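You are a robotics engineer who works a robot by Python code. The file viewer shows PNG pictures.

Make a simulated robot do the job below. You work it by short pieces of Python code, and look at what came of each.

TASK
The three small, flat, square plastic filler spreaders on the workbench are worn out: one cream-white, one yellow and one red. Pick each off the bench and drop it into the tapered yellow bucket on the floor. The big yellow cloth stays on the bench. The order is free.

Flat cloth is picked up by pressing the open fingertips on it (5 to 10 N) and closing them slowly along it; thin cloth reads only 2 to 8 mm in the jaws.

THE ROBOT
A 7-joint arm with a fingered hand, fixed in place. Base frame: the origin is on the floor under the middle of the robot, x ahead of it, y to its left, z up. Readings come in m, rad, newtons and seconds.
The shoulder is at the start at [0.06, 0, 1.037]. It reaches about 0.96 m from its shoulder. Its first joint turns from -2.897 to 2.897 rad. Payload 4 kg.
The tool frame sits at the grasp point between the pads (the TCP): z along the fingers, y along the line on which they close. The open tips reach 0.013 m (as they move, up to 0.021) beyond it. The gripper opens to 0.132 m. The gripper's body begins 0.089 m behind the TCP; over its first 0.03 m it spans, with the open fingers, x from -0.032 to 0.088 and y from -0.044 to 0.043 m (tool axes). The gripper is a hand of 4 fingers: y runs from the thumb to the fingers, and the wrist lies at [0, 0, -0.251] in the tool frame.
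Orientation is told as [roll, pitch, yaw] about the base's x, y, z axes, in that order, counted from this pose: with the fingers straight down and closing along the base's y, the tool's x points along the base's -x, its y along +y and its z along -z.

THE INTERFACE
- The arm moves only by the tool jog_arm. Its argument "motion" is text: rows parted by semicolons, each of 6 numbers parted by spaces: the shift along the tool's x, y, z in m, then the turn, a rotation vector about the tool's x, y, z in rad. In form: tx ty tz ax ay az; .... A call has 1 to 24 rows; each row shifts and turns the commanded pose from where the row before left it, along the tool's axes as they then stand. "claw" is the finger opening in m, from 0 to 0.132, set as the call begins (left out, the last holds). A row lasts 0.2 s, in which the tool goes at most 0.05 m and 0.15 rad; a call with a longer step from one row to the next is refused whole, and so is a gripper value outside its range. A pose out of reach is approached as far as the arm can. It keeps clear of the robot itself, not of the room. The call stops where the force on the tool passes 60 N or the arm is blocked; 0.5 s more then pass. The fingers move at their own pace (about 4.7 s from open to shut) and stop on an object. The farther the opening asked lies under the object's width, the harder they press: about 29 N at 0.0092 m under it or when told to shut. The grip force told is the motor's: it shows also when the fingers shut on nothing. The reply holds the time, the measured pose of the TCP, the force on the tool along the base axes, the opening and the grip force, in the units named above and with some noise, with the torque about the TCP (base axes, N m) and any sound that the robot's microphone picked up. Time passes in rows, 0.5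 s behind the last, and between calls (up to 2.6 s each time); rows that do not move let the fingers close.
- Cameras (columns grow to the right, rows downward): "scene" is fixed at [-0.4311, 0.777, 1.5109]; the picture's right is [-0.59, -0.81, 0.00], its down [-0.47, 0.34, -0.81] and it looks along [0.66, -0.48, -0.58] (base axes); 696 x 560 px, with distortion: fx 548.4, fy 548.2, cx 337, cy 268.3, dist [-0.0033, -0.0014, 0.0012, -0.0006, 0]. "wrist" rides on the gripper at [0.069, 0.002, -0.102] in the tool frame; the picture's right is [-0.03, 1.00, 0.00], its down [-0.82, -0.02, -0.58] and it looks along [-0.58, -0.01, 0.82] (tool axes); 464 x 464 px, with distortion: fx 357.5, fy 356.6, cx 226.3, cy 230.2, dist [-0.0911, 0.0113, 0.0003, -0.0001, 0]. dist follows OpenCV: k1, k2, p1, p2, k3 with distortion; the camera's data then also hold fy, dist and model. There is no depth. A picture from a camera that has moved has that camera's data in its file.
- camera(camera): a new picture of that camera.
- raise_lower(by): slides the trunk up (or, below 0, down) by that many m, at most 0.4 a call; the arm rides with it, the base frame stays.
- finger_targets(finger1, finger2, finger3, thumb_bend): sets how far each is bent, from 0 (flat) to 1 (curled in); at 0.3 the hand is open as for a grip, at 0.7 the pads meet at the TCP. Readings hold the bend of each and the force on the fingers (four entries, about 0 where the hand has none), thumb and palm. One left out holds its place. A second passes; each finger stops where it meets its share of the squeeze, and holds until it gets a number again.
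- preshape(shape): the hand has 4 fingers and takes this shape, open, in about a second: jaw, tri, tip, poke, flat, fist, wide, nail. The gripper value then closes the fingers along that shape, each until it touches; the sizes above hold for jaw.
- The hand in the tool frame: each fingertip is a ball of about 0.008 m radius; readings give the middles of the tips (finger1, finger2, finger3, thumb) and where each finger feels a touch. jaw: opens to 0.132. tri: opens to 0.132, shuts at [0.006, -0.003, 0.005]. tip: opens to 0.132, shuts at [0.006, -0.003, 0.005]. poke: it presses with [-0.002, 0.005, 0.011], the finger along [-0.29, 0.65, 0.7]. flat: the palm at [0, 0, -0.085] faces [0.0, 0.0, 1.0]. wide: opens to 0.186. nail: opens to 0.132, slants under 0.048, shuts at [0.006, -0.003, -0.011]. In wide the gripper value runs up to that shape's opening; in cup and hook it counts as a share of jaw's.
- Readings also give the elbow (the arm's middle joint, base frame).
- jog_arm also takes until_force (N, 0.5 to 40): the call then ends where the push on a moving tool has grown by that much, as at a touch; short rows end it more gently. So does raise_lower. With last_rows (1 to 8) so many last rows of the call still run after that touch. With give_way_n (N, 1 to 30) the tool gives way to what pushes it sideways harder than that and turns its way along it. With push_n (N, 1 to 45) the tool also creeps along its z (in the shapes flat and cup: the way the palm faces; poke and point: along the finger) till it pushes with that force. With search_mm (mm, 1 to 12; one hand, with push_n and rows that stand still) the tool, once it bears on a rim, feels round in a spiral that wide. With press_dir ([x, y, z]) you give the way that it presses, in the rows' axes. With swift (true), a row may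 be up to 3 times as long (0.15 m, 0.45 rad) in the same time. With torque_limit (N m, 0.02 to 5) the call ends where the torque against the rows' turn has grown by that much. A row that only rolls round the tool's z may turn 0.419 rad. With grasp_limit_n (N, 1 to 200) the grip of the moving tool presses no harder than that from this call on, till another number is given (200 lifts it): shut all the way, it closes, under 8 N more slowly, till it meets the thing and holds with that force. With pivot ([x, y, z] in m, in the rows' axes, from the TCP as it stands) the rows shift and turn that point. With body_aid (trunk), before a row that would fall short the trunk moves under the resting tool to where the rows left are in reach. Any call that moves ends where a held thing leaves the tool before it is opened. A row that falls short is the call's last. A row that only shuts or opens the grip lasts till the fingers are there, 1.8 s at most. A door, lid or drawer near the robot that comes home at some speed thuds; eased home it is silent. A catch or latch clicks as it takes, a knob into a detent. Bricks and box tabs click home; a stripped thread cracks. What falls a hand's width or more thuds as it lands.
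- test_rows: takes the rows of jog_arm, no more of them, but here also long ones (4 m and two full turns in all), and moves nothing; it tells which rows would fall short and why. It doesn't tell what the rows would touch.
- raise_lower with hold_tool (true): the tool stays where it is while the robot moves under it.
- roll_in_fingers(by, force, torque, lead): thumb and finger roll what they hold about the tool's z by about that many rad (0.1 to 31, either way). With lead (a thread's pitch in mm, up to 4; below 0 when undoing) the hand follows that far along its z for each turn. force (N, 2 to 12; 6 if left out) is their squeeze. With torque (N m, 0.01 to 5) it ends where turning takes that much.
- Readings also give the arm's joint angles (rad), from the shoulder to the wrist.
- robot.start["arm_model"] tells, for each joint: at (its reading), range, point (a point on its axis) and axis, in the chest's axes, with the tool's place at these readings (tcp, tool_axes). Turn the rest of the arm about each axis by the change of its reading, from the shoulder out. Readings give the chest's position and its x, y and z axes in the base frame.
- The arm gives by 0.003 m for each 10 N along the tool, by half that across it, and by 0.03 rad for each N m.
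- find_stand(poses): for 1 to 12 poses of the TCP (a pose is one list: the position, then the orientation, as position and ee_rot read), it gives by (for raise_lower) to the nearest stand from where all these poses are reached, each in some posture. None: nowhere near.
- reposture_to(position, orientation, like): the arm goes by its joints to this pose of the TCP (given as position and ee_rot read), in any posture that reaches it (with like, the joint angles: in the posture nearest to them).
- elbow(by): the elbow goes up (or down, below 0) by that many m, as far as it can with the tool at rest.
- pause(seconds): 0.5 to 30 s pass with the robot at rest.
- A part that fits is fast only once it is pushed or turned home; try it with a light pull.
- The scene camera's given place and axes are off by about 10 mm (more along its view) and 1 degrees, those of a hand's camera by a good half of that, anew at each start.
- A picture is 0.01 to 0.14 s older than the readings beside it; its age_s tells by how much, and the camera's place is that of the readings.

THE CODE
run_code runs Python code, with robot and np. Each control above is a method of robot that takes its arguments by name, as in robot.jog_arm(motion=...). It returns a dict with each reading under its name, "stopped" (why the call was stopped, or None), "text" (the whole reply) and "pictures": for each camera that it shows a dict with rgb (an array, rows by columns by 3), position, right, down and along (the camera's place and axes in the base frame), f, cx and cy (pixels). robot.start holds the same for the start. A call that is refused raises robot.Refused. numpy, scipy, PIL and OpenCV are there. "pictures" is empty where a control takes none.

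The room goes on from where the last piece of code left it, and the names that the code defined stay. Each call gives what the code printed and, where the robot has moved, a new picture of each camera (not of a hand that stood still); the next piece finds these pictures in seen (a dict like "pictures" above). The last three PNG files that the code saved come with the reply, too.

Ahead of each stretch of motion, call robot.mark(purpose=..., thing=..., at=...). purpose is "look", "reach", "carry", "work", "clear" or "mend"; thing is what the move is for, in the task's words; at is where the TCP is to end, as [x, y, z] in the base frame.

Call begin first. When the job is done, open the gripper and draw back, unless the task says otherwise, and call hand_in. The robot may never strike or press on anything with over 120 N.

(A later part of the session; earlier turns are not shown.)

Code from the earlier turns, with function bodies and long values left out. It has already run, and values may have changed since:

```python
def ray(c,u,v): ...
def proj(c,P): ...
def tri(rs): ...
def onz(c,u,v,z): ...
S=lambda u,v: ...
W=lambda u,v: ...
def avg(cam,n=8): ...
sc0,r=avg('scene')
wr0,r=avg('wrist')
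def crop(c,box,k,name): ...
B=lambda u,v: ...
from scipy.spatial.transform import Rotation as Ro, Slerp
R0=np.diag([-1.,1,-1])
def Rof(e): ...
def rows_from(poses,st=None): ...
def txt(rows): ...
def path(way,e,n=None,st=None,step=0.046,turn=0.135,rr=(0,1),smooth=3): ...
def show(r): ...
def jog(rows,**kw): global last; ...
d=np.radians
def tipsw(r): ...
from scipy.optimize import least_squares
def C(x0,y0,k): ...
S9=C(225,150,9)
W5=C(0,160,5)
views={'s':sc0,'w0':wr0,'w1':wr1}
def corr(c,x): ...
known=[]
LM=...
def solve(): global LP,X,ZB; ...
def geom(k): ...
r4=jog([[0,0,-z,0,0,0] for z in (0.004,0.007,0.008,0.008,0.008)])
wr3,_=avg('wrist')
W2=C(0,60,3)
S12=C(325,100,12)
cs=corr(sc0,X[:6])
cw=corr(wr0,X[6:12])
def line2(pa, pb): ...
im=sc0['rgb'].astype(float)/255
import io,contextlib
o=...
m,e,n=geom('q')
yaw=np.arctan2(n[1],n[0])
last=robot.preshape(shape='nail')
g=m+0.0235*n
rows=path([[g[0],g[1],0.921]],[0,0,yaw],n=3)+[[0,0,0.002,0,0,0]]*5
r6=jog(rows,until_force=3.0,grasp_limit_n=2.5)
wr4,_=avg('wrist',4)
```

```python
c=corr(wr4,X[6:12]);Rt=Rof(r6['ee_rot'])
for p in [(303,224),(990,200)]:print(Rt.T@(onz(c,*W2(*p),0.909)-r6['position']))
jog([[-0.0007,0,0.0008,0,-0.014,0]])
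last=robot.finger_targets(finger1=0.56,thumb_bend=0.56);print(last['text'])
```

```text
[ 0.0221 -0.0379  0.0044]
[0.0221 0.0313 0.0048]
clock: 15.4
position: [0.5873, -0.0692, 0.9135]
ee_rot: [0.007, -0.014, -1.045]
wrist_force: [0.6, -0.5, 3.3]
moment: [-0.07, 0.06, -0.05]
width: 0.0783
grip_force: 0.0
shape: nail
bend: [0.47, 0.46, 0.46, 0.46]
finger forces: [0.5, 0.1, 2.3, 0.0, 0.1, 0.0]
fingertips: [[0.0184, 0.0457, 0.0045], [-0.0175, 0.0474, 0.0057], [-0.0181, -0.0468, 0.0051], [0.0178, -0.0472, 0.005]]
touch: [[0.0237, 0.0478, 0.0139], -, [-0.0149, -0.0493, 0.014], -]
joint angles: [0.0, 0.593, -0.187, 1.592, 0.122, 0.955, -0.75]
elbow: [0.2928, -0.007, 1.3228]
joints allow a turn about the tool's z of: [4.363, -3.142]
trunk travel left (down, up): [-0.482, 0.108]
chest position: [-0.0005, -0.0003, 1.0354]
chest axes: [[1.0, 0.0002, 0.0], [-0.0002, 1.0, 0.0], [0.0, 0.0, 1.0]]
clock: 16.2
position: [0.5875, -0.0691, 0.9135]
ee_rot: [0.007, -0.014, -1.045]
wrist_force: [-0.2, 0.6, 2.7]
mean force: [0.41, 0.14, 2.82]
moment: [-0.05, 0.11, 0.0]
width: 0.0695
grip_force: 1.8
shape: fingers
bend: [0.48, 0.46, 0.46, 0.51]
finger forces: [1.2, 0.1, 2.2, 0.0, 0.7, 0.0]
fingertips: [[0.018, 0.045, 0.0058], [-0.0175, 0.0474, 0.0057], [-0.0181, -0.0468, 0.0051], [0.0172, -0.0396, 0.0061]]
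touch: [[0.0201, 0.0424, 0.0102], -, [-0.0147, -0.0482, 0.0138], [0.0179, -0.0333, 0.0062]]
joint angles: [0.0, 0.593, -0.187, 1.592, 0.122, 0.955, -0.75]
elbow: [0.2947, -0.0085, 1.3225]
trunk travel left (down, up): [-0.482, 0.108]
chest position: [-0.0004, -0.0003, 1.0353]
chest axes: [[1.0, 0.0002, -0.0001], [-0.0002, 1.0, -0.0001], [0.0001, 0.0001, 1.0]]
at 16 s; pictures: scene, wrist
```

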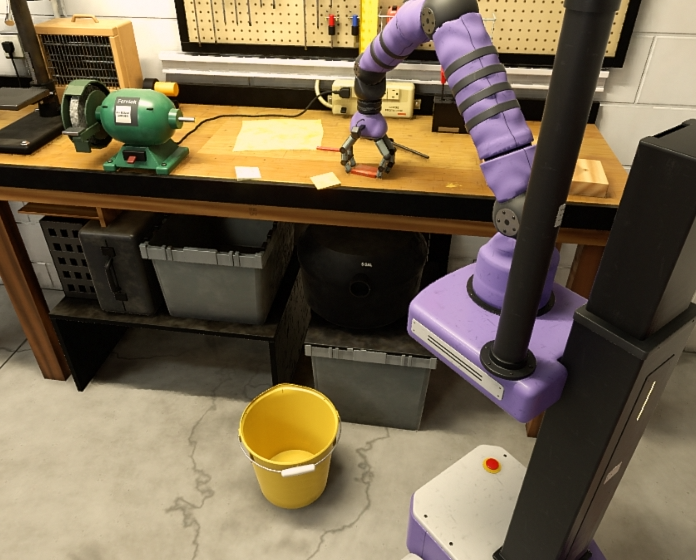

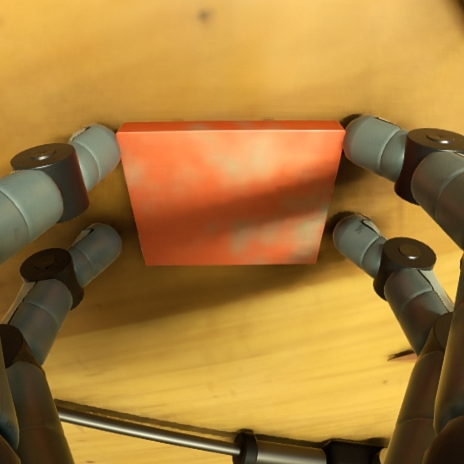

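```python
robot.mark(purpose='carry',thing='red filler spreader',at=[g[0],g[1],0.935])
r7=jog([[0,0,-z,0,0,0] for z in (0.001,0.002,0.004,0.006,0.008)])
```

```text
clock: 17.5
position: [0.5877, -0.0699, 0.9332]
ee_rot: [0.002, -0.016, -1.045]
wrist_force: [0.8, -0.2, -1.3]
moment: [0.02, -0.01, 0.01]
width: 0.069
grip_force: 0.4
shape: fingers
bend: [0.47, 0.46, 0.46, 0.52]
finger forces: [0.7, 0.1, 0.0, 0.0, 0.7, 0.1]
fingertips: [[0.018, 0.045, 0.0058], [-0.0175, 0.0474, 0.0057], [-0.018, -0.0482, 0.005], [0.0183, -0.039, 0.0059]]
touch: [[0.0191, 0.038, 0.0065], -, -, [0.0173, -0.0323, 0.0062]]
joint angles: [-0.007, 0.571, -0.192, 1.567, 0.11, 1.005, -0.74]
elbow: [0.2926, -0.007, 1.3277]
joints allow a turn about the tool's z of: [4.363, -3.142]
trunk travel left (down, up): [-0.482, 0.108]
chest position: [-0.0005, -0.0003, 1.0353]
chest axes: [[1.0, 0.0002, 0.0], [-0.0002, 1.0, -0.0001], [0.0, 0.0001, 1.0]]
at 18 s; pictures: scene, wrist
```

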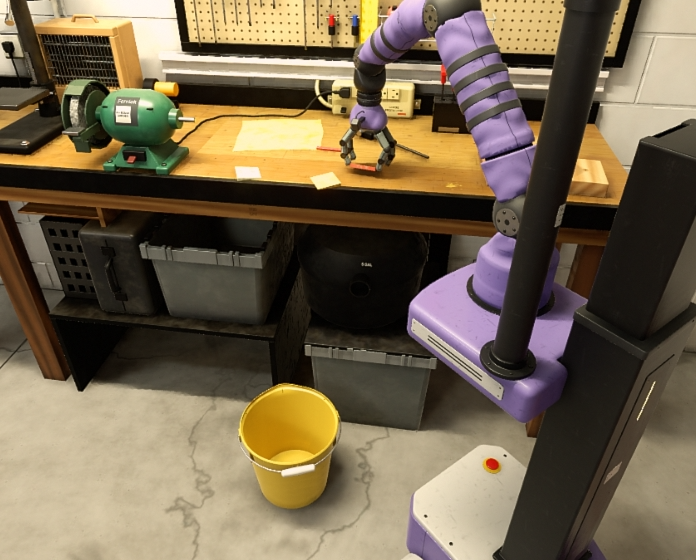

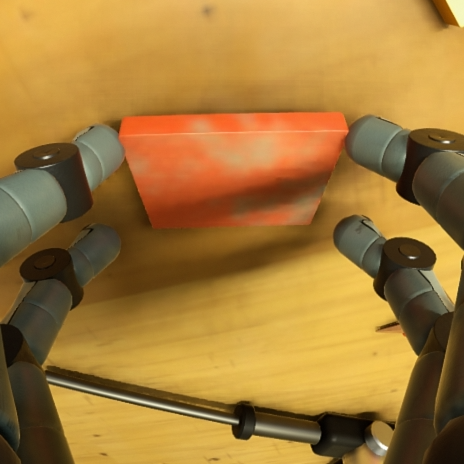

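```python
wa,_=avg('wrist',4)
jog([[0,0,-z,0,0,0] for z in (0.004,0.004)],grasp_limit_n=6)
last=robot.finger_targets(finger1=0.56,thumb_bend=0.58);print(last['text'])
wb,_=avg('wrist',4)
crop({'rgb':np.vstack([wa['rgb'][90:260],wb['rgb'][90:260]])},(40,0,424,340),3,'a.png')
```

```text
clock: 18.3
position: [0.5888, -0.0699, 0.9423]
ee_rot: [0.0, -0.016, -1.045]
wrist_force: [0.2, -0.6, -0.2]
moment: [-0.03, 0.04, -0.04]
width: 0.0671
grip_force: 0.0
shape: fingers
bend: [0.48, 0.46, 0.46, 0.52]
finger forces: [0.1, 0.0, 0.0, 0.1, 0.1, 0.0]
fingertips: [[0.018, 0.045, 0.0058], [-0.0175, 0.0474, 0.0057], [-0.018, -0.0482, 0.005], [0.0179, -0.038, 0.005]]
joint angles: [-0.007, 0.56, -0.194, 1.555, 0.106, 1.026, -0.738]
elbow: [0.2881, -0.0096, 1.3308]
joints allow a turn about the tool's z of: [4.363, -3.142]
trunk travel left (down, up): [-0.482, 0.108]
chest position: [-0.0003, -0.0004, 1.0353]
chest axes: [[1.0, 0.0002, -0.0002], [-0.0002, 1.0, 0.0], [0.0002, 0.0, 1.0]]
stopped in row 2: the held thing left the tool; the commanded pose is now the measured one
clock: 19.5
position: [0.5887, -0.0699, 0.9421]
ee_rot: [0.0, -0.016, -1.045]
wrist_force: [0.0, 0.7, -0.4]
mean force: [-0.34, 0.18, -0.15]
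moment: [-0.02, 0.01, 0.01]
width: 0.0467
grip_force: 0.1
shape: fingers
bend: [0.55, 0.46, 0.46, 0.57]
finger forces: [0.1, 0.0, 0.0, 0.0, 0.0, 0.0]
fingertips: [[0.0181, 0.0323, 0.0052], [-0.0175, 0.0474, 0.0057], [-0.018, -0.0482, 0.005], [0.0176, -0.029, 0.0066]]
joint angles: [-0.007, 0.562, -0.194, 1.555, 0.106, 1.026, -0.738]
elbow: [0.2881, -0.0096, 1.3308]
trunk travel left (down, up): [-0.482, 0.108]
chest position: [-0.0003, -0.0004, 1.0353]
chest axes: [[1.0, 0.0002, -0.0002], [-0.0002, 1.0, 0.0], [0.0002, 0.0, 1.0]]
at 20 s; pictures: scene, wrist, a.png
```

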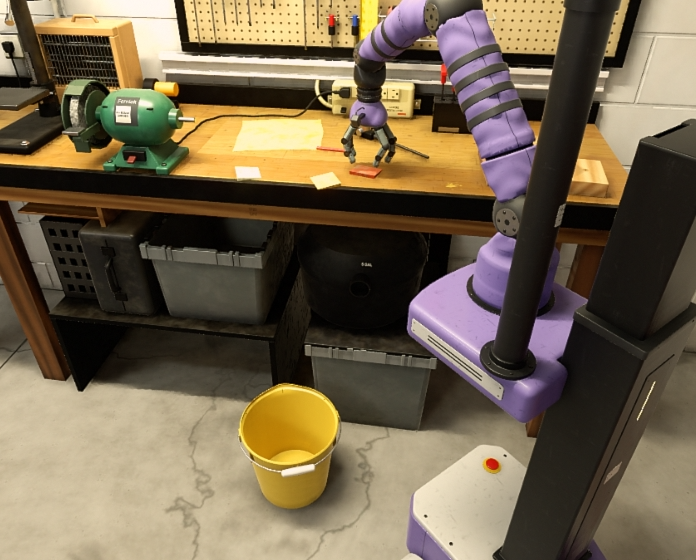

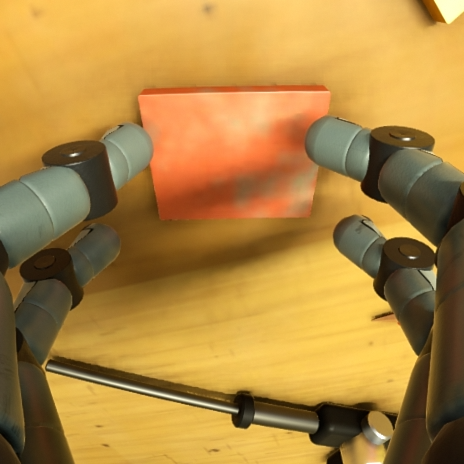

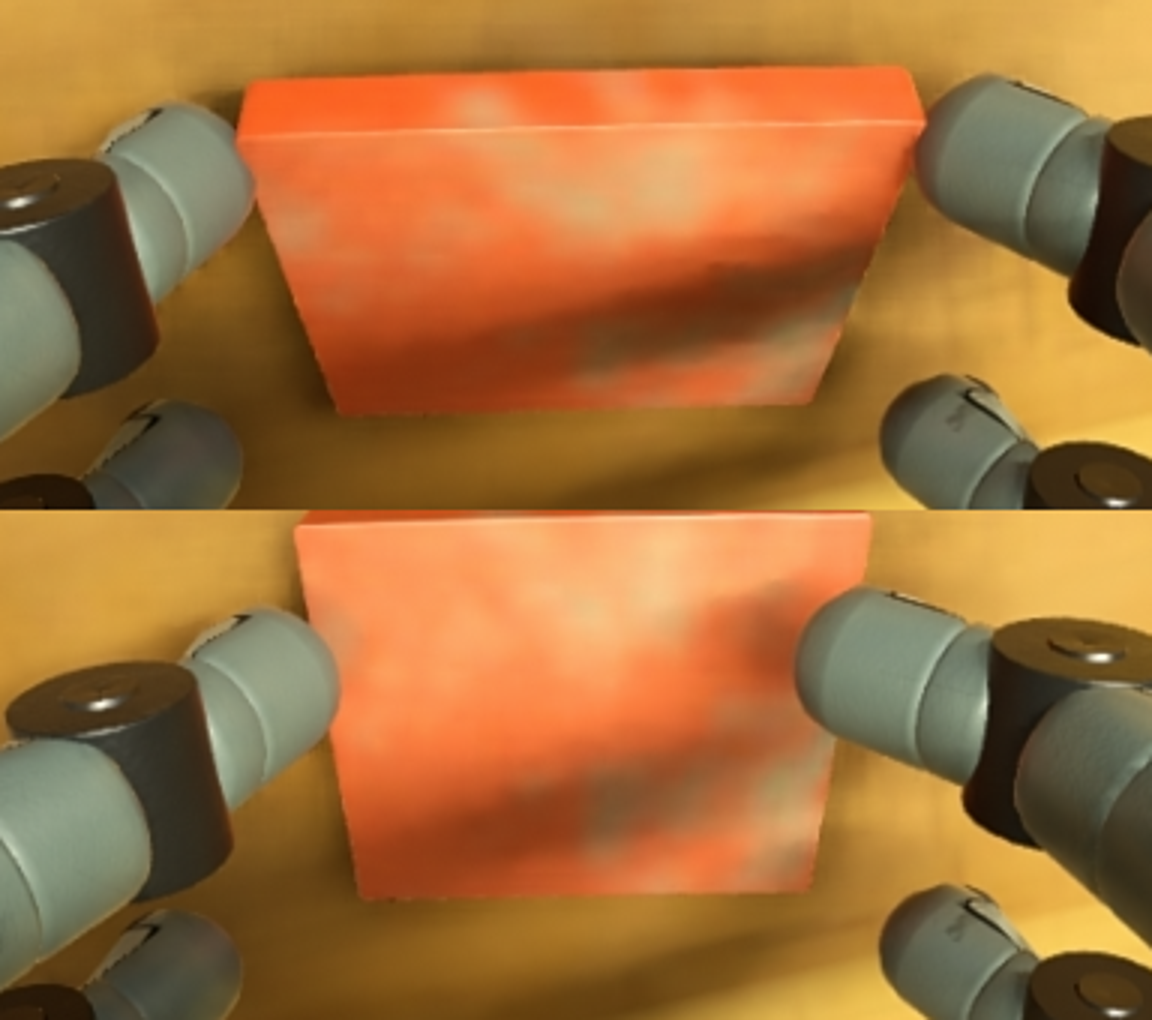

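```python
crop(wb,(110,70,350,240),5,'a.png')
c=corr(wb,X[6:12])
for nme,p,z in [('A',(331,90.5),.909),('B',(138,95),.909),('C',(159.5,219),.903),('D',(310,216.5),.903)]:
    LP['p'+nme]=onz(c,*p,z);print(nme,LP['p'+nme])
m,e,n=geom('p');print(m,n,np.degrees(np.arctan2(n[1],n[0])))
# bench edge profiles
NI=np.array([.7071,-.7071,0]);TE=np.array([.7071,.7071,0])
from scipy.ndimage import map_coordinates
def profile(c,ts,ns,z=0.901):
    out=[]
    for t in ts:
        uv=proj(c,np.array([NI*a+TE*t+[0,0,z] for a in ns]))
        out.append([map_coordinates(c['rgb'][:,:,k].astype(float),[uv[:,1],uv[:,0]],order=1) for k in range(3)])
    return np.mean(out,0).T
ns=np.arange(0.340,0.400,0.002)
cs=corr(sc0,X[:6]);cw=corr(wr0,X[6:12])
a=profile(cs,np.linspace(.52,.62,60),ns);b=profile(cw,np.linspace(.52,.62,60),ns)
for x,p,q in zip(ns,a,b):print('%.3f'%x,p.round(),q.round())
```

```text
A [ 0.6087 -0.0289  0.909 ]
B [ 0.5481 -0.0633  0.909 ]
C [ 0.5766 -0.1149  0.903 ]
D [ 0.6378 -0.0804  0.903 ]
[ 0.578  -0.0458] [ 0.4925 -0.8703] -60.49173077308352
0.340 [18. 10.  4.] [20. 17. 11.]
0.342 [18. 10.  4.] [20. 17. 11.]
0.344 [18. 10.  4.] [19. 16. 10.]
0.346 [18. 10.  4.] [19. 16. 10.]
0.348 [18.  9.  3.] [19. 16. 10.]
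0.350 [19.  9.  2.] [19. 16.  9.]
0.352 [20. 10.  2.] [18. 15.  9.]
0.354 [25. 15.  5.] [18. 15.  9.]
0.356 [35. 24. 12.] [18. 14.  9.]
0.358 [50. 38. 24.] [17. 14.  8.]
0.360 [67. 54. 38.] [25. 21. 12.]
0.362 [82. 68. 49.] [75. 70. 55.]
0.364 [90. 75. 53.] [80. 73. 53.]
0.366 [91. 75. 49.] [77. 70. 49.]
0.368 [89. 71. 41.] [76. 68. 48.]
0.370 [89. 70. 34.] [75. 67. 47.]
0.372 [95. 74. 30.] [74. 66. 46.]
0.374 [111.  87.  35.] [74. 65. 45.]
0.376 [141. 114.  54.] [73. 61. 34.]
0.378 [182. 152.  82.] [113.  95.  42.]
0.380 [221. 188. 109.] [228. 205. 117.]
0.382 [244. 208. 122.] [249. 221. 118.]
0.384 [251. 211. 118.] [248. 212. 105.]
0.386 [250. 206. 108.] [239. 192.  85.]
0.388 [249. 200.  98.] [240. 188.  80.]
0.390 [249. 196.  93.] [241. 189.  82.]
0.392 [251. 195.  90.] [242. 190.  83.]
0.394 [252. 194.  89.] [242. 191.  84.]
0.396 [253. 193.  88.] [241. 189.  83.]
0.398 [253. 193.  87.] [239. 187.  82.]
at 20 s; pictures: a.png
```

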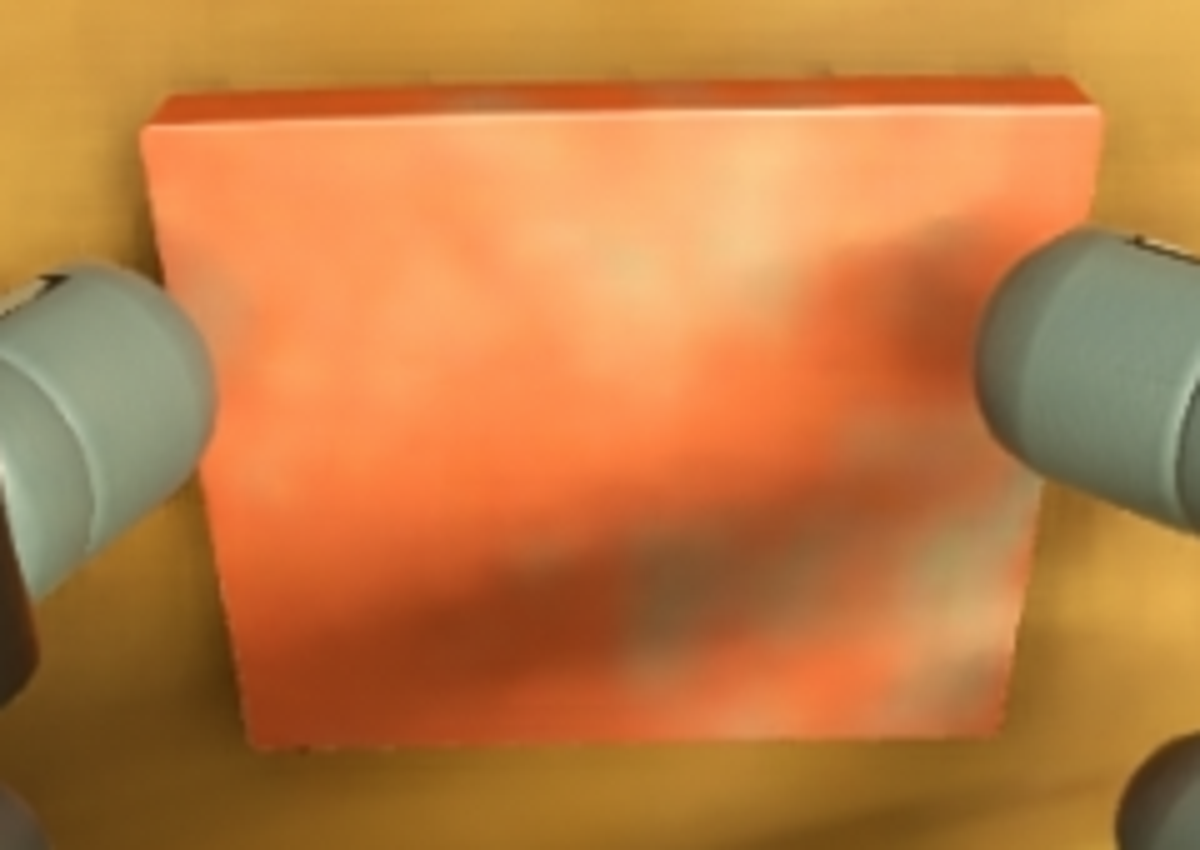

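```python
def Rtool(yaw,ty=0,tx=0): return Ro.from_euler('z',yaw).as_matrix()@R0@Ro.from_rotvec([0,ty,0]).as_matrix()@Ro.from_rotvec([tx,0,0]).as_matrix()
def eul(R): return Ro.from_matrix(R@R0.T).as_euler('xyz')
NB=np.array([0.018,0,0.0055])
def nearball(r=None):
    r=r or last;return np.array(r['position'])+Rof(r['ee_rot'])@NB
yaw=np.arctan2(n[1],n[0]);R=Rtool(yaw,-0.08);p=m+0.0085*n
T=lambda z:np.r_[p,z]-R@NB
robot.mark(purpose='mend',thing='red filler spreader',at=list(T(0.908)))
dn=list(R.T@[0,0,-0.002])+[0,0,0]
rows=path([T(0.919)],eul(R),n=6)+[np.array(dn)*2]*2+[dn]*4
jog(rows,claw=0.081,until_force=2.5)
print(nearball())
last=robot.finger_targets(finger1=0.56,thumb_bend=0.56);print(last['text'])
```

```text
clock: 22.3
position: [0.5896, -0.0683, 0.915]
ee_rot: [0.0, -0.078, -1.054]
wrist_force: [-0.5, -0.1, 1.2]
moment: [0.05, -0.04, -0.03]
width: 0.0804
grip_force: 0.1
shape: nail
bend: [0.46, 0.45, 0.46, 0.46]
finger forces: [1.0, 0.1, 0.0, 0.0, 0.0, 0.1]
fingertips: [[0.0171, 0.0479, 0.0049], [-0.0178, 0.0483, 0.0054], [-0.018, -0.0482, 0.005], [0.0179, -0.0477, 0.0056]]
touch: [[0.0239, 0.0514, 0.0136], -, -, -]
joint angles: [-0.051, 0.579, -0.213, 1.618, 0.068, 0.909, -0.682]
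elbow: [0.2919, 0.0039, 1.326]
joints allow a turn about the tool's z of: [4.363, -3.142]
trunk travel left (down, up): [-0.482, 0.108]
chest position: [-0.0003, -0.0004, 1.0353]
chest axes: [[1.0, 0.0002, -0.0001], [-0.0002, 1.0, 0.0], [0.0001, 0.0, 1.0]]
stopped in row 11: the force on the tool changed by as much as was asked; the commanded pose now lies on the row's line, as far along as the tool got
[ 0.5809 -0.0531  0.9081]
clock: 23.5
position: [0.5895, -0.0683, 0.9149]
ee_rot: [0.0, -0.078, -1.054]
wrist_force: [0.2, -0.7, -0.2]
mean force: [0.09, -0.28, 0.62]
moment: [0.04, -0.01, 0.0]
width: 0.0671
grip_force: 3.2
shape: fingers
bend: [0.46, 0.45, 0.46, 0.54]
finger forces: [3.2, 0.1, 0.0, 0.1, 3.3, 0.1]
fingertips: [[0.0171, 0.0479, 0.0049], [-0.0178, 0.0483, 0.0054], [-0.018, -0.0482, 0.005], [0.0185, -0.0352, 0.0052]]
touch: [[0.0192, 0.0432, 0.0076], -, -, [0.0176, -0.0285, 0.0065]]
joint angles: [-0.051, 0.579, -0.213, 1.618, 0.068, 0.909, -0.682]
elbow: [0.2919, 0.0039, 1.326]
trunk travel left (down, up): [-0.482, 0.108]
chest position: [-0.0004, -0.0004, 1.0353]
chest axes: [[1.0, 0.0002, -0.0001], [-0.0002, 1.0, 0.0], [0.0001, 0.0, 1.0]]
at 23 s; pictures: scene, wrist
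```

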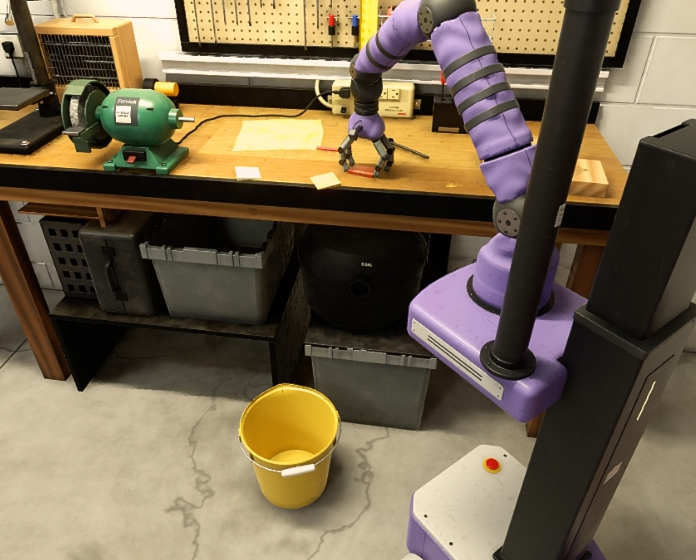

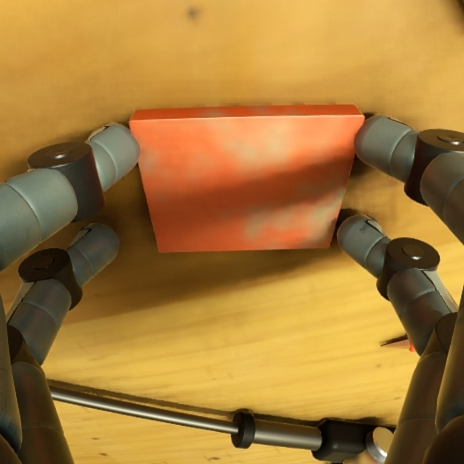

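```python
R=Rtool(d(-45),-0.08);z0=nearball()[2]
P=NI*0.371+TE*0.33+[0,0,z0];Tg=P-R@NB
robot.mark(purpose='work',thing='red filler spreader',at=list(Tg))
jog(path([Tg],eul(R),n=9)+[[0]*6]*3,push_n=2)
b=nearball();print(b@NI,b@TE,b[2],z0)
wc,_=avg('wrist',4);crop(wc,(0,0,464,320),3,'a.png')
```

```text
clock: 25.5
position: [0.5285, -0.048, 0.9174]
ee_rot: [0.005, -0.081, -0.852]
wrist_force: [0.3, -0.6, 2.1]
moment: [0.01, 0.06, -0.01]
width: 0.0672
grip_force: 3.4
shape: fingers
bend: [0.45, 0.45, 0.46, 0.55]
finger forces: [2.9, 0.0, 0.1, 0.0, 4.2, 0.0]
fingertips: [[0.017, 0.0502, 0.005], [-0.0178, 0.0483, 0.0054], [-0.018, -0.0482, 0.005], [0.0177, -0.0329, 0.0049]]
touch: [[0.0185, 0.0434, 0.0075], -, -, [0.0205, -0.0297, 0.0086]]
joint angles: [-0.054, 0.422, -0.162, 1.881, 0.021, 0.778, -0.826]
elbow: [0.2456, 0.0021, 1.3596]
joints allow a turn about the tool's z of: [4.712, -3.142]
trunk travel left (down, up): [-0.482, 0.108]
chest position: [-0.0006, -0.0003, 1.0353]
chest axes: [[1.0, 0.0002, 0.0001], [-0.0002, 1.0, -0.0001], [-0.0001, 0.0001, 1.0]]
stopped in row 8: the held thing left the tool; the commanded pose is now the measured one
0.39018796177513876 0.34095338032023376 0.9104616952117938 0.9080141457420897
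at 26 s; pictures: scene, wrist, a.png
```

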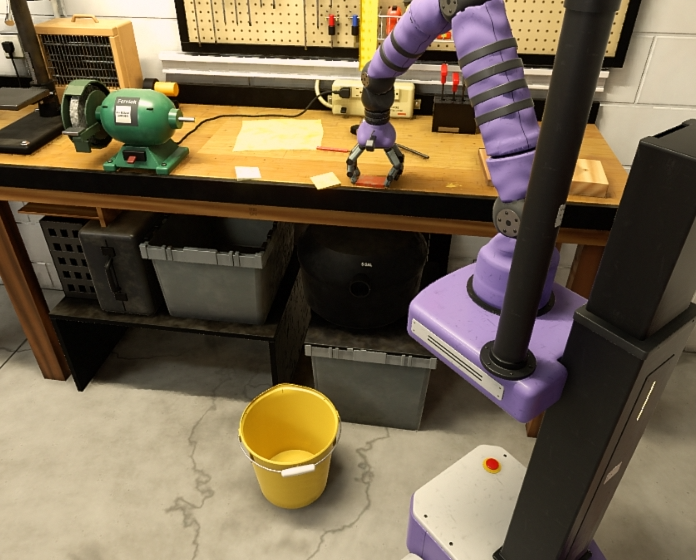

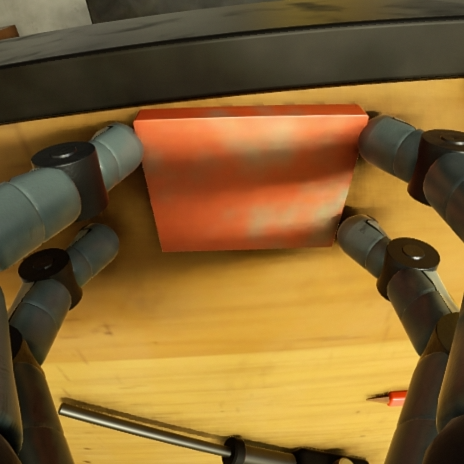

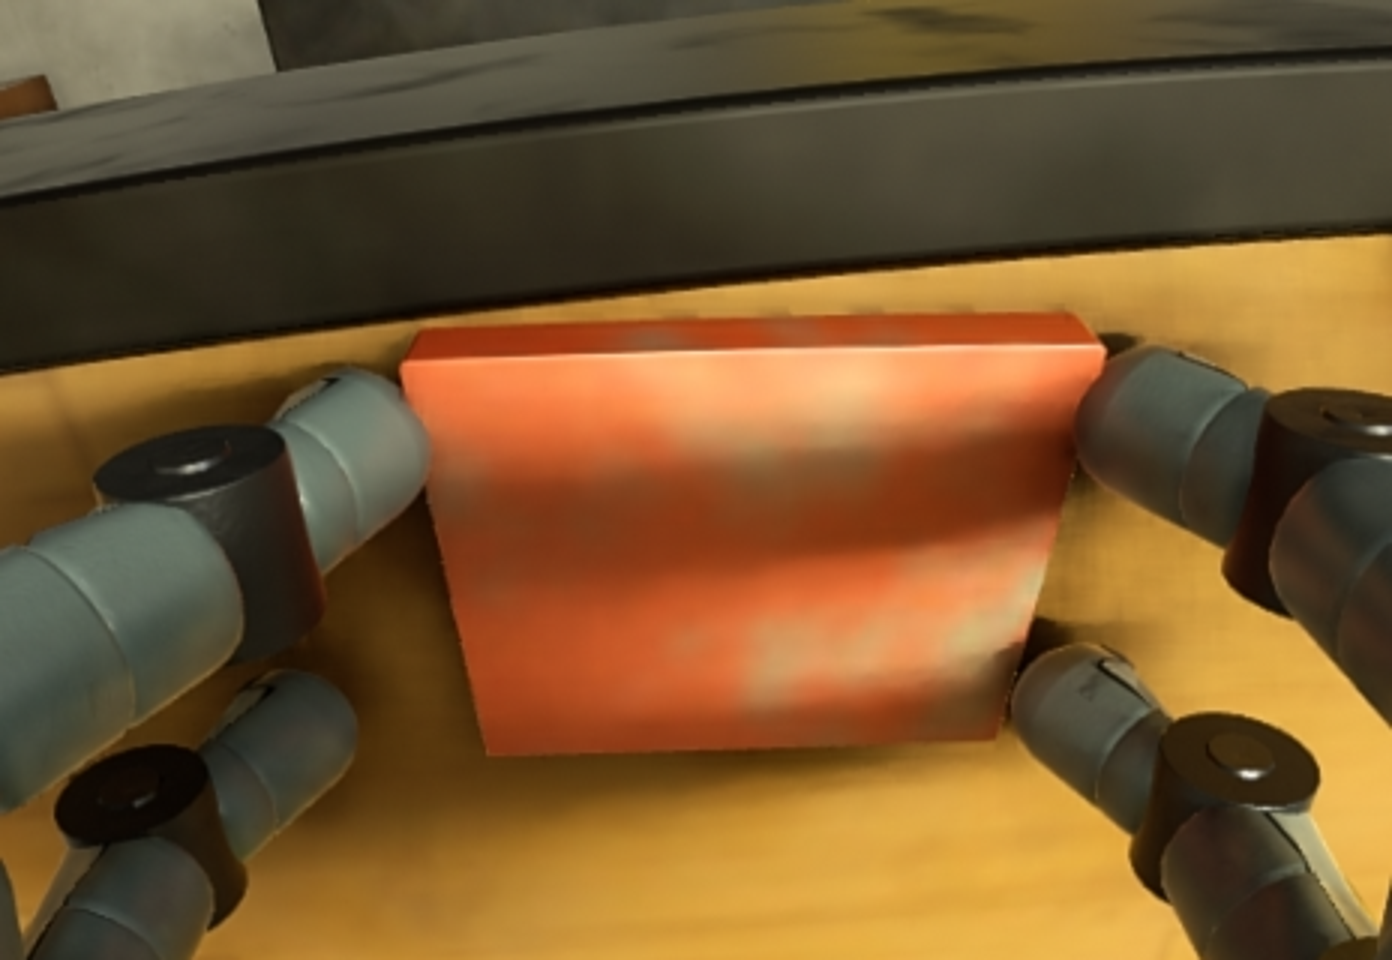

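```python
c=corr(wc,X[6:12])
for p in [(100,362),(700,286),(1300,238),(100,183),(700,96),(1300,53)]:print(onz(c,*W(*p),0.9025)@NI)
P=NI*0.370+TE*0.335+[0,0,nearball()[2]];Tg=P-R@NB
robot.mark(purpose='work',thing='red filler spreader',at=list(Tg))
jog(path([Tg],eul(R),n=4)+[[0]*6]*2,push_n=2)
b=nearball();print(b@NI,b@TE,b[2],z0)
wc,_=avg('wrist',4);crop(wc,(0,0,464,320),3,'a.png')
```

```text
0.3792354316315173
0.3786671901793692
0.378548413120953
0.3616826672634317
0.3610978805132794
0.3613141075342845
clock: 27.0
position: [0.5124, -0.0382, 0.9169]
ee_rot: [0.001, -0.079, -0.789]
wrist_force: [-1.0, 0.6, 0.5]
mean force: [1.18, -0.75, 3.28]
moment: [0.03, -0.01, -0.03]
width: 0.0677
grip_force: 2.4
shape: fingers
bend: [0.45, 0.45, 0.46, 0.55]
finger forces: [2.6, 0.0, 0.0, 0.0, 2.5, 0.1]
fingertips: [[0.0176, 0.0489, 0.0044], [-0.0178, 0.0483, 0.0054], [-0.018, -0.0482, 0.005], [0.0177, -0.0329, 0.0049]]
touch: [[0.019, 0.0434, 0.0067], -, -, [0.0179, -0.0267, 0.0057]]
joint angles: [-0.063, 0.386, -0.147, 1.943, 0.005, 0.757, -0.857]
elbow: [0.2305, 0.0045, 1.3668]
joints allow a turn about the tool's z of: [4.887, -3.142]
trunk travel left (down, up): [-0.482, 0.108]
chest position: [-0.0004, -0.0003, 1.0353]
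chest axes: [[1.0, 0.0002, -0.0001], [-0.0002, 1.0, -0.0001], [0.0001, 0.0001, 1.0]]
stopped in row 6: the held thing left the tool; the commanded pose is now the measured one
0.37181974907302706 0.3353753866520901 0.9099966352227296 0.9080141457420897
at 27 s; pictures: scene, wrist, a.png
```

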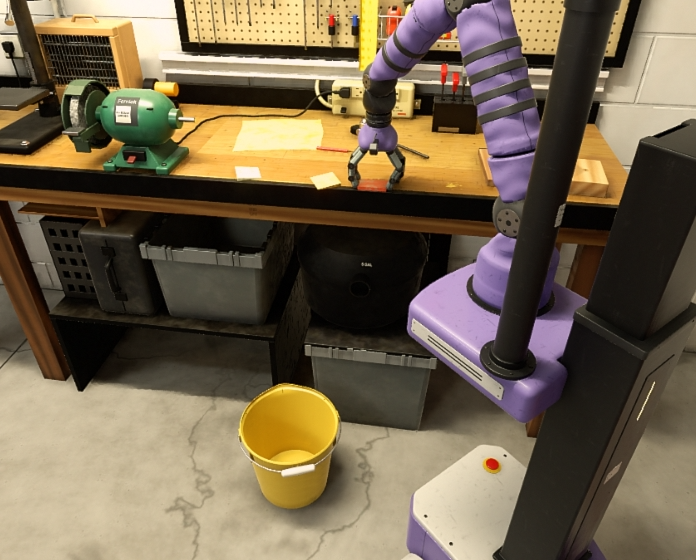

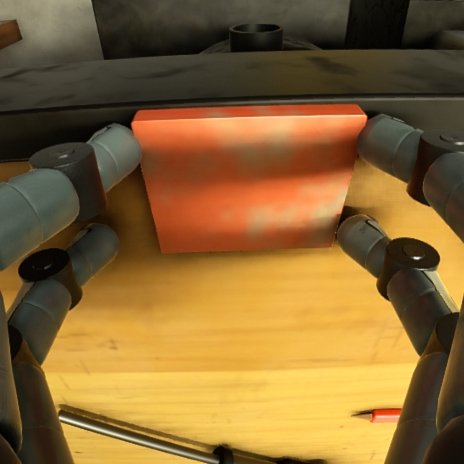

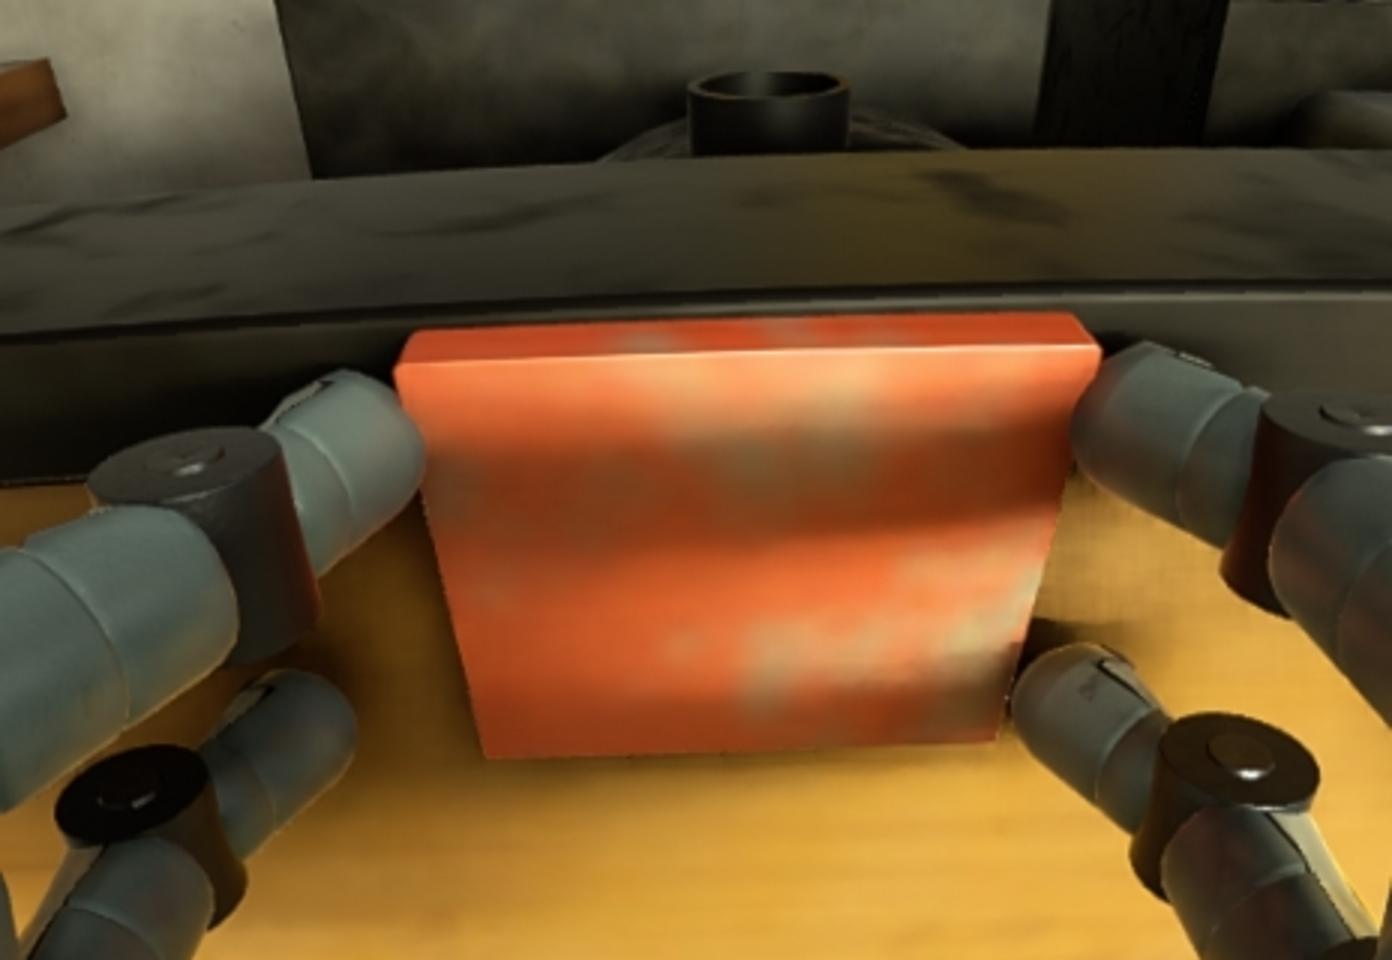

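```python
P=NI*0.352+TE*0.335+[0,0,nearball()[2]];Tg=P-R@NB
robot.mark(purpose='work',thing='red filler spreader',at=list(Tg))
last=robot.finger_targets(finger2=0.50,finger3=0.585);print(last['text'])
jog(path([Tg],eul(R),n=4))
b=nearball();print(b@NI,b@TE,b[2],z0)
wc,_=avg('wrist',4);crop(wc,(0,0,464,320),3,'a.png')
```

```text
clock: 28.0
position: [0.5126, -0.0381, 0.9171]
ee_rot: [0.001, -0.079, -0.789]
wrist_force: [0.4, 0.7, 2.2]
mean force: [-0.19, 0.06, 1.27]
moment: [0.01, 0.02, 0.01]
width: 0.0678
grip_force: 3.5
shape: fingers
bend: [0.45, 0.5, 0.52, 0.55]
finger forces: [2.5, 0.0, 0.0, 0.1, 2.8, 0.0]
fingertips: [[0.0176, 0.0489, 0.0044], [-0.0183, 0.0424, 0.0045], [-0.018, -0.0363, 0.0047], [0.0186, -0.0333, 0.0054]]
touch: [[0.0188, 0.0431, 0.0067], -, -, [0.019, -0.0289, 0.0074]]
joint angles: [-0.061, 0.386, -0.145, 1.943, 0.007, 0.756, -0.859]
elbow: [0.2305, 0.0045, 1.3668]
trunk travel left (down, up): [-0.482, 0.108]
chest position: [-0.0004, -0.0003, 1.0353]
chest axes: [[1.0, 0.0002, -0.0001], [-0.0002, 1.0, -0.0001], [0.0001, 0.0001, 1.0]]
clock: 29.2
position: [0.4988, -0.0245, 0.9155]
ee_rot: [0.001, -0.079, -0.79]
wrist_force: [-0.2, 1.2, 0.7]
moment: [0.03, 0.01, -0.03]
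width: 0.0678
grip_force: 2.3
shape: fingers
bend: [0.45, 0.5, 0.53, 0.55]
finger forces: [2.3, 0.3, 0.0, 0.1, 2.5, 0.0]
fingertips: [[0.0176, 0.0489, 0.0044], [-0.0183, 0.0424, 0.0045], [-0.018, -0.0363, 0.0047], [0.0178, -0.0336, 0.0058]]
touch: [[0.0197, 0.0427, 0.0076], -, -, [0.0184, -0.0263, 0.007]]
joint angles: [-0.094, 0.353, -0.143, 1.997, -0.005, 0.737, -0.817]
elbow: [0.2239, 0.0104, 1.3718]
joints allow a turn about the tool's z of: [4.887, -3.142]
trunk travel left (down, up): [-0.482, 0.108]
chest position: [-0.0003, -0.0003, 1.0353]
chest axes: [[1.0, 0.0002, -0.0002], [-0.0002, 1.0, -0.0001], [0.0002, 0.0001, 1.0]]
0.3525159963944225 0.33546360612581555 0.9085966352227295 0.9080141457420897
at 29 s; pictures: scene, wrist, a.png
```

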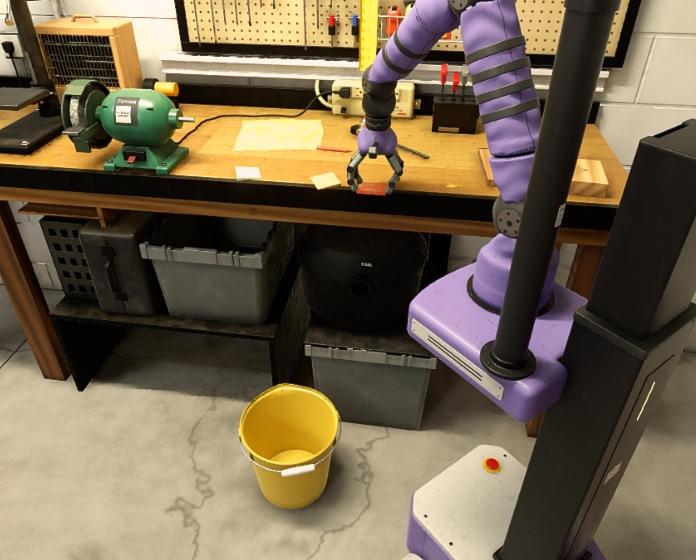

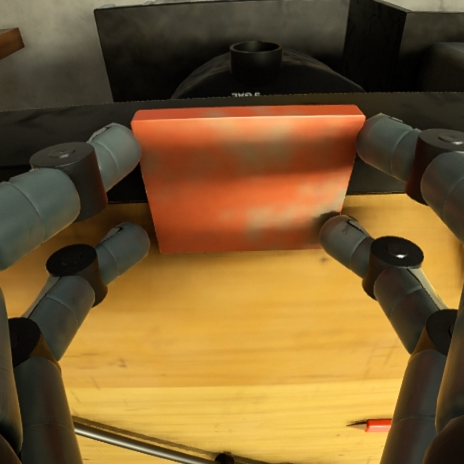

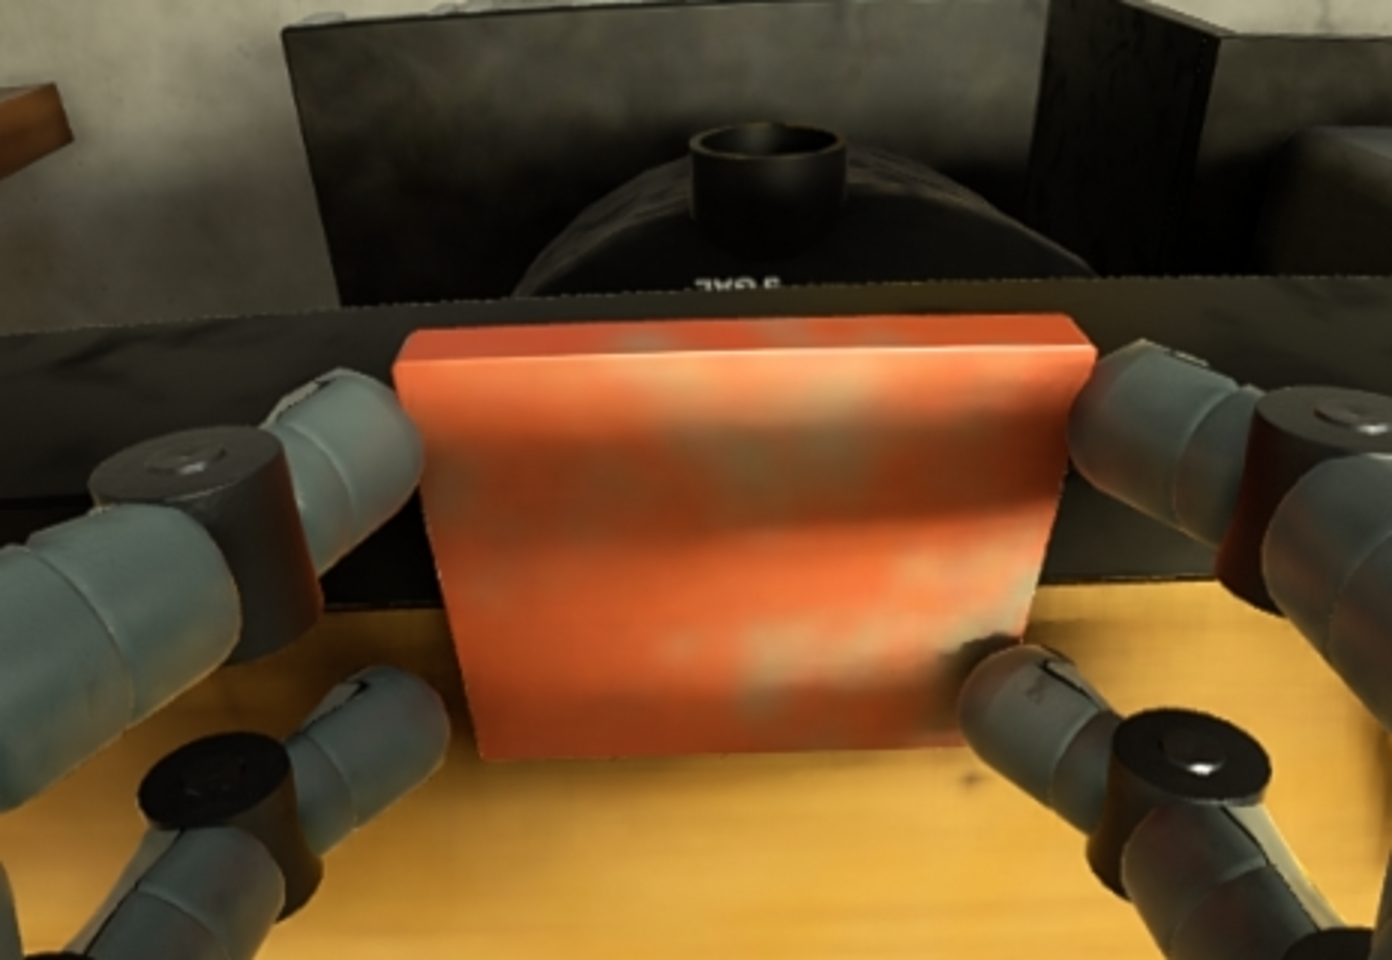

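```python
R=Rtool(d(-45),-0.235);P=nearball()+[0,0,-0.0047];Tg=P-R@NB
robot.mark(purpose='reach',thing='red filler spreader',at=list(Tg))
last=robot.finger_targets(finger1=0.425,thumb_bend=0.515);show(last)
jog(path([Tg],eul(R),n=3),grasp_limit_n=9,until_force=6)
b=nearball();print(b@NI,b@TE,b[2])
wc,_=avg('wrist',4);crop(wc,(0,0,464,320),3,'a.png')
```

```text
stopped None
clock 30.3
position [0.4991, -0.0245, 0.9154]
ee_rot [0.0, -0.079, -0.789]
wrist_force [-0.1, 0.4, 0.4]
width 0.0798
grip_force 0.3
bend [0.42, 0.5, 0.58, 0.51]
finger forces [0.1, 0.1, 0.2, 0.0, 0.0, 0.0]
fingertips [[0.0177, 0.0547, 0.0053], [-0.0183, 0.0424, 0.0045], [-0.018, -0.0282, 0.0051], [0.018, -0.0396, 0.0056]]
joint angles [-0.094, 0.353, -0.143, 1.995, -0.005, 0.738, -0.817]
clock: 31.3
position: [0.4959, -0.0233, 0.9132]
ee_rot: [0.001, -0.233, -0.779]
wrist_force: [-0.2, -0.1, -0.3]
moment: [0.01, -0.02, -0.01]
width: 0.0797
grip_force: 0.3
shape: fingers
bend: [0.42, 0.5, 0.58, 0.51]
finger forces: [0.0, 0.4, 0.3, 0.0, 0.0, 0.1]
fingertips: [[0.0177, 0.0547, 0.0053], [-0.0183, 0.0424, 0.0045], [-0.018, -0.0282, 0.0051], [0.018, -0.0396, 0.0056]]
joint angles: [-0.232, 0.311, -0.22, 2.103, -0.185, 0.579, -0.616]
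elbow: [0.2056, 0.0265, 1.3774]
joints allow a turn about the tool's z of: [4.712, -3.316]
trunk travel left (down, up): [-0.482, 0.108]
chest position: [-0.0004, -0.0002, 1.0353]
chest axes: [[1.0, 0.0002, -0.0001], [-0.0002, 1.0, -0.0002], [0.0001, 0.0002, 1.0]]
0.3508831031614403 0.3340770318853254 0.9036924683609499
at 31 s; pictures: scene, wrist, a.png
```

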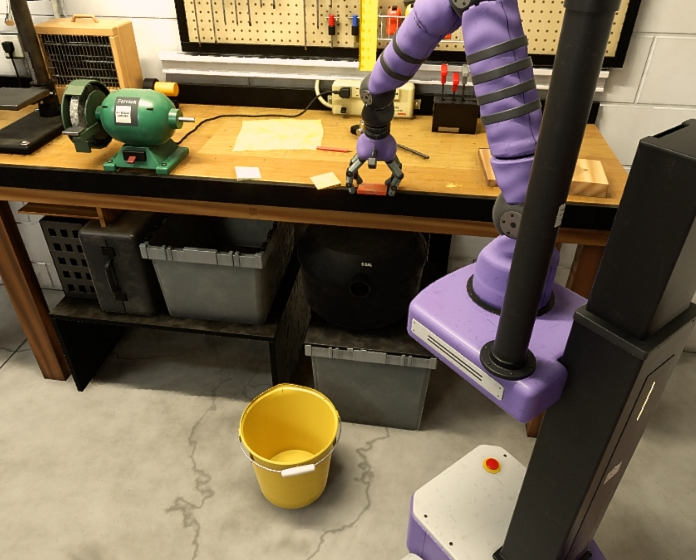

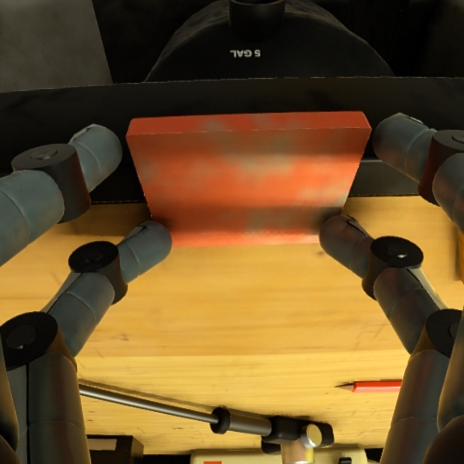

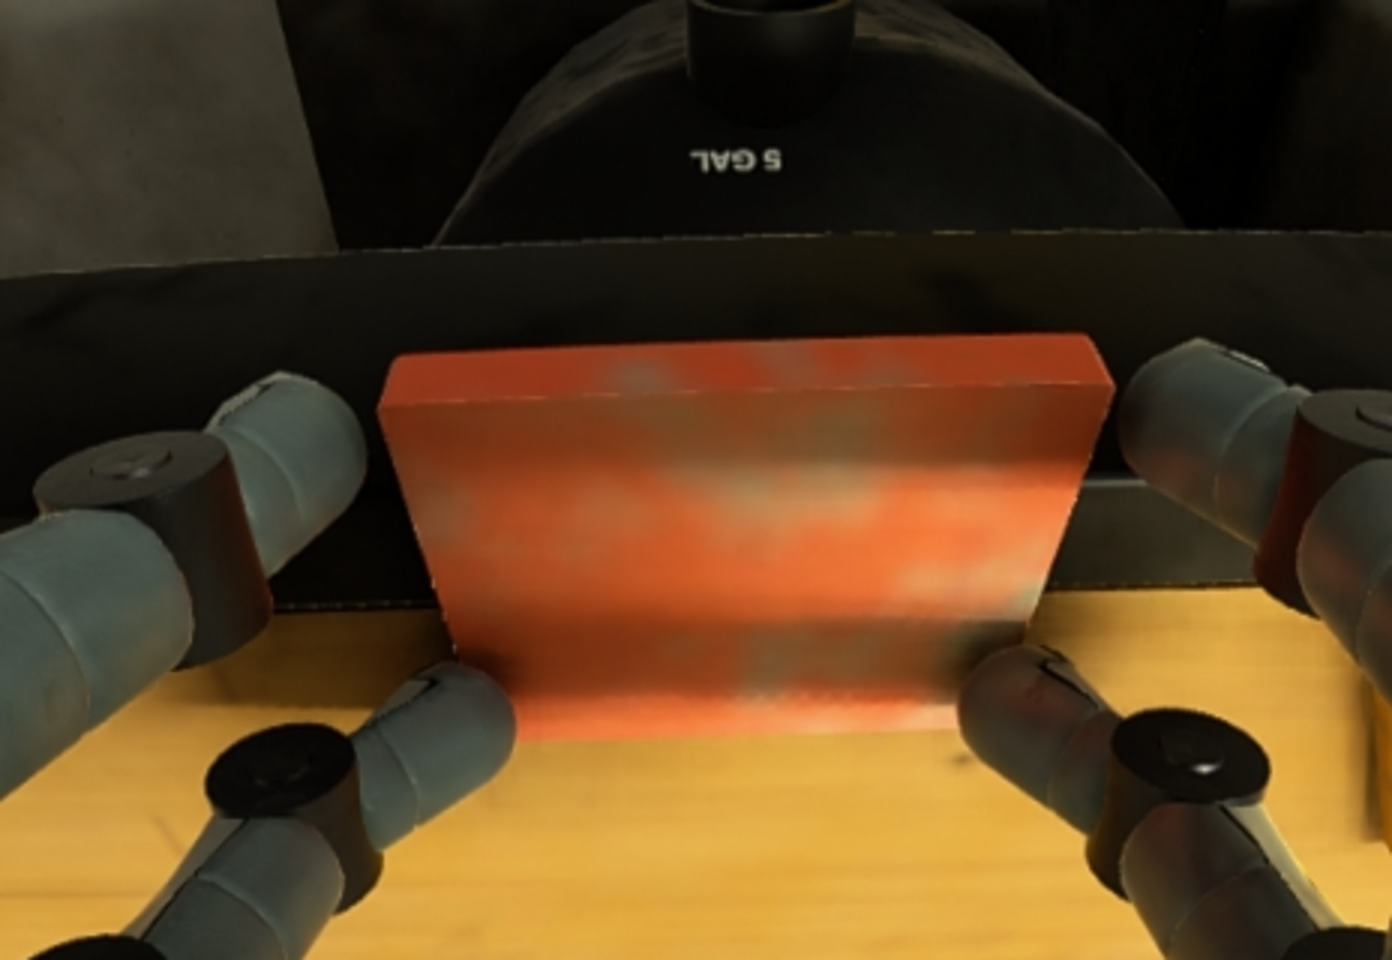

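```python
MOD={'A':(0,.035,.008),'Ab':(0,.035,0),'B':(0,-.035,.008),'Bb':(0,-.035,0),'C':(.0595,-.035,.002),'D':(.0595,.035,.002)}
def pnp(c,r,pts,guess,lines=()):
    c=corr(c,X[6:12])
    def f(x):
        Rm=Ro.from_rotvec(x[3:]).as_matrix();res=[proj(c,x[:3]+Rm@MOD[k])[0]-p for k,p in pts.items()]
        for (a,b),p in lines:
            o_,dd=ray(c,*p);A=x[:3]+Rm@MOD[a]-o_;Bq=x[:3]+Rm@MOD[b]-o_;nn=np.cross(A,Bq);res.append([357*dd@nn/np.linalg.norm(nn)])
        return np.concatenate(res)
    o=least_squares(f,guess,x_scale=[.001]*3+[.02]*3);x=o.x;Rm=Ro.from_rotvec(x[3:]).as_matrix()
    print('res',o.fun.round(1),'origin',x[:3],'n',x[:3]@NI,'rpy',Ro.from_matrix(Rm).as_euler('xyz',degrees=True).round(1))
    print('tips in plate frame',((tipsw(r)-x[:3])@Rm*1000).round(1));return x
x=pnp(wc,last,{'A':W(1116,383),'Ab':W(1087,332),'B':W(377,407),'Bb':W(395,355)},np.r_[NI*.344+TE*.342+[0,0,.901],0,0,d(-45)],[(('C','D'),W(530,741)),(('C','D'),W(950,729)),(('B','C'),W(455,655)),(('A','D'),W(1028,630))])
```

```text
res [-0.5 -1.   1.3  1.3  0.2 -1.1 -1.   1.2 -0.3  0.1  0.9 -0.9] origin [ 0.485  -0.0013  0.9   ] n 0.34390315344017264 rpy [ -0.5  -0.1 -44.7]
tips in plate frame [[  7.1  46.7   4.4]
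 [ 42.   34.3  13.3]
 [ 41.9 -36.2  12. ]
 [  7.  -47.6   3.1]]
at 31 s; pictures: none, as the robot has not moved
```

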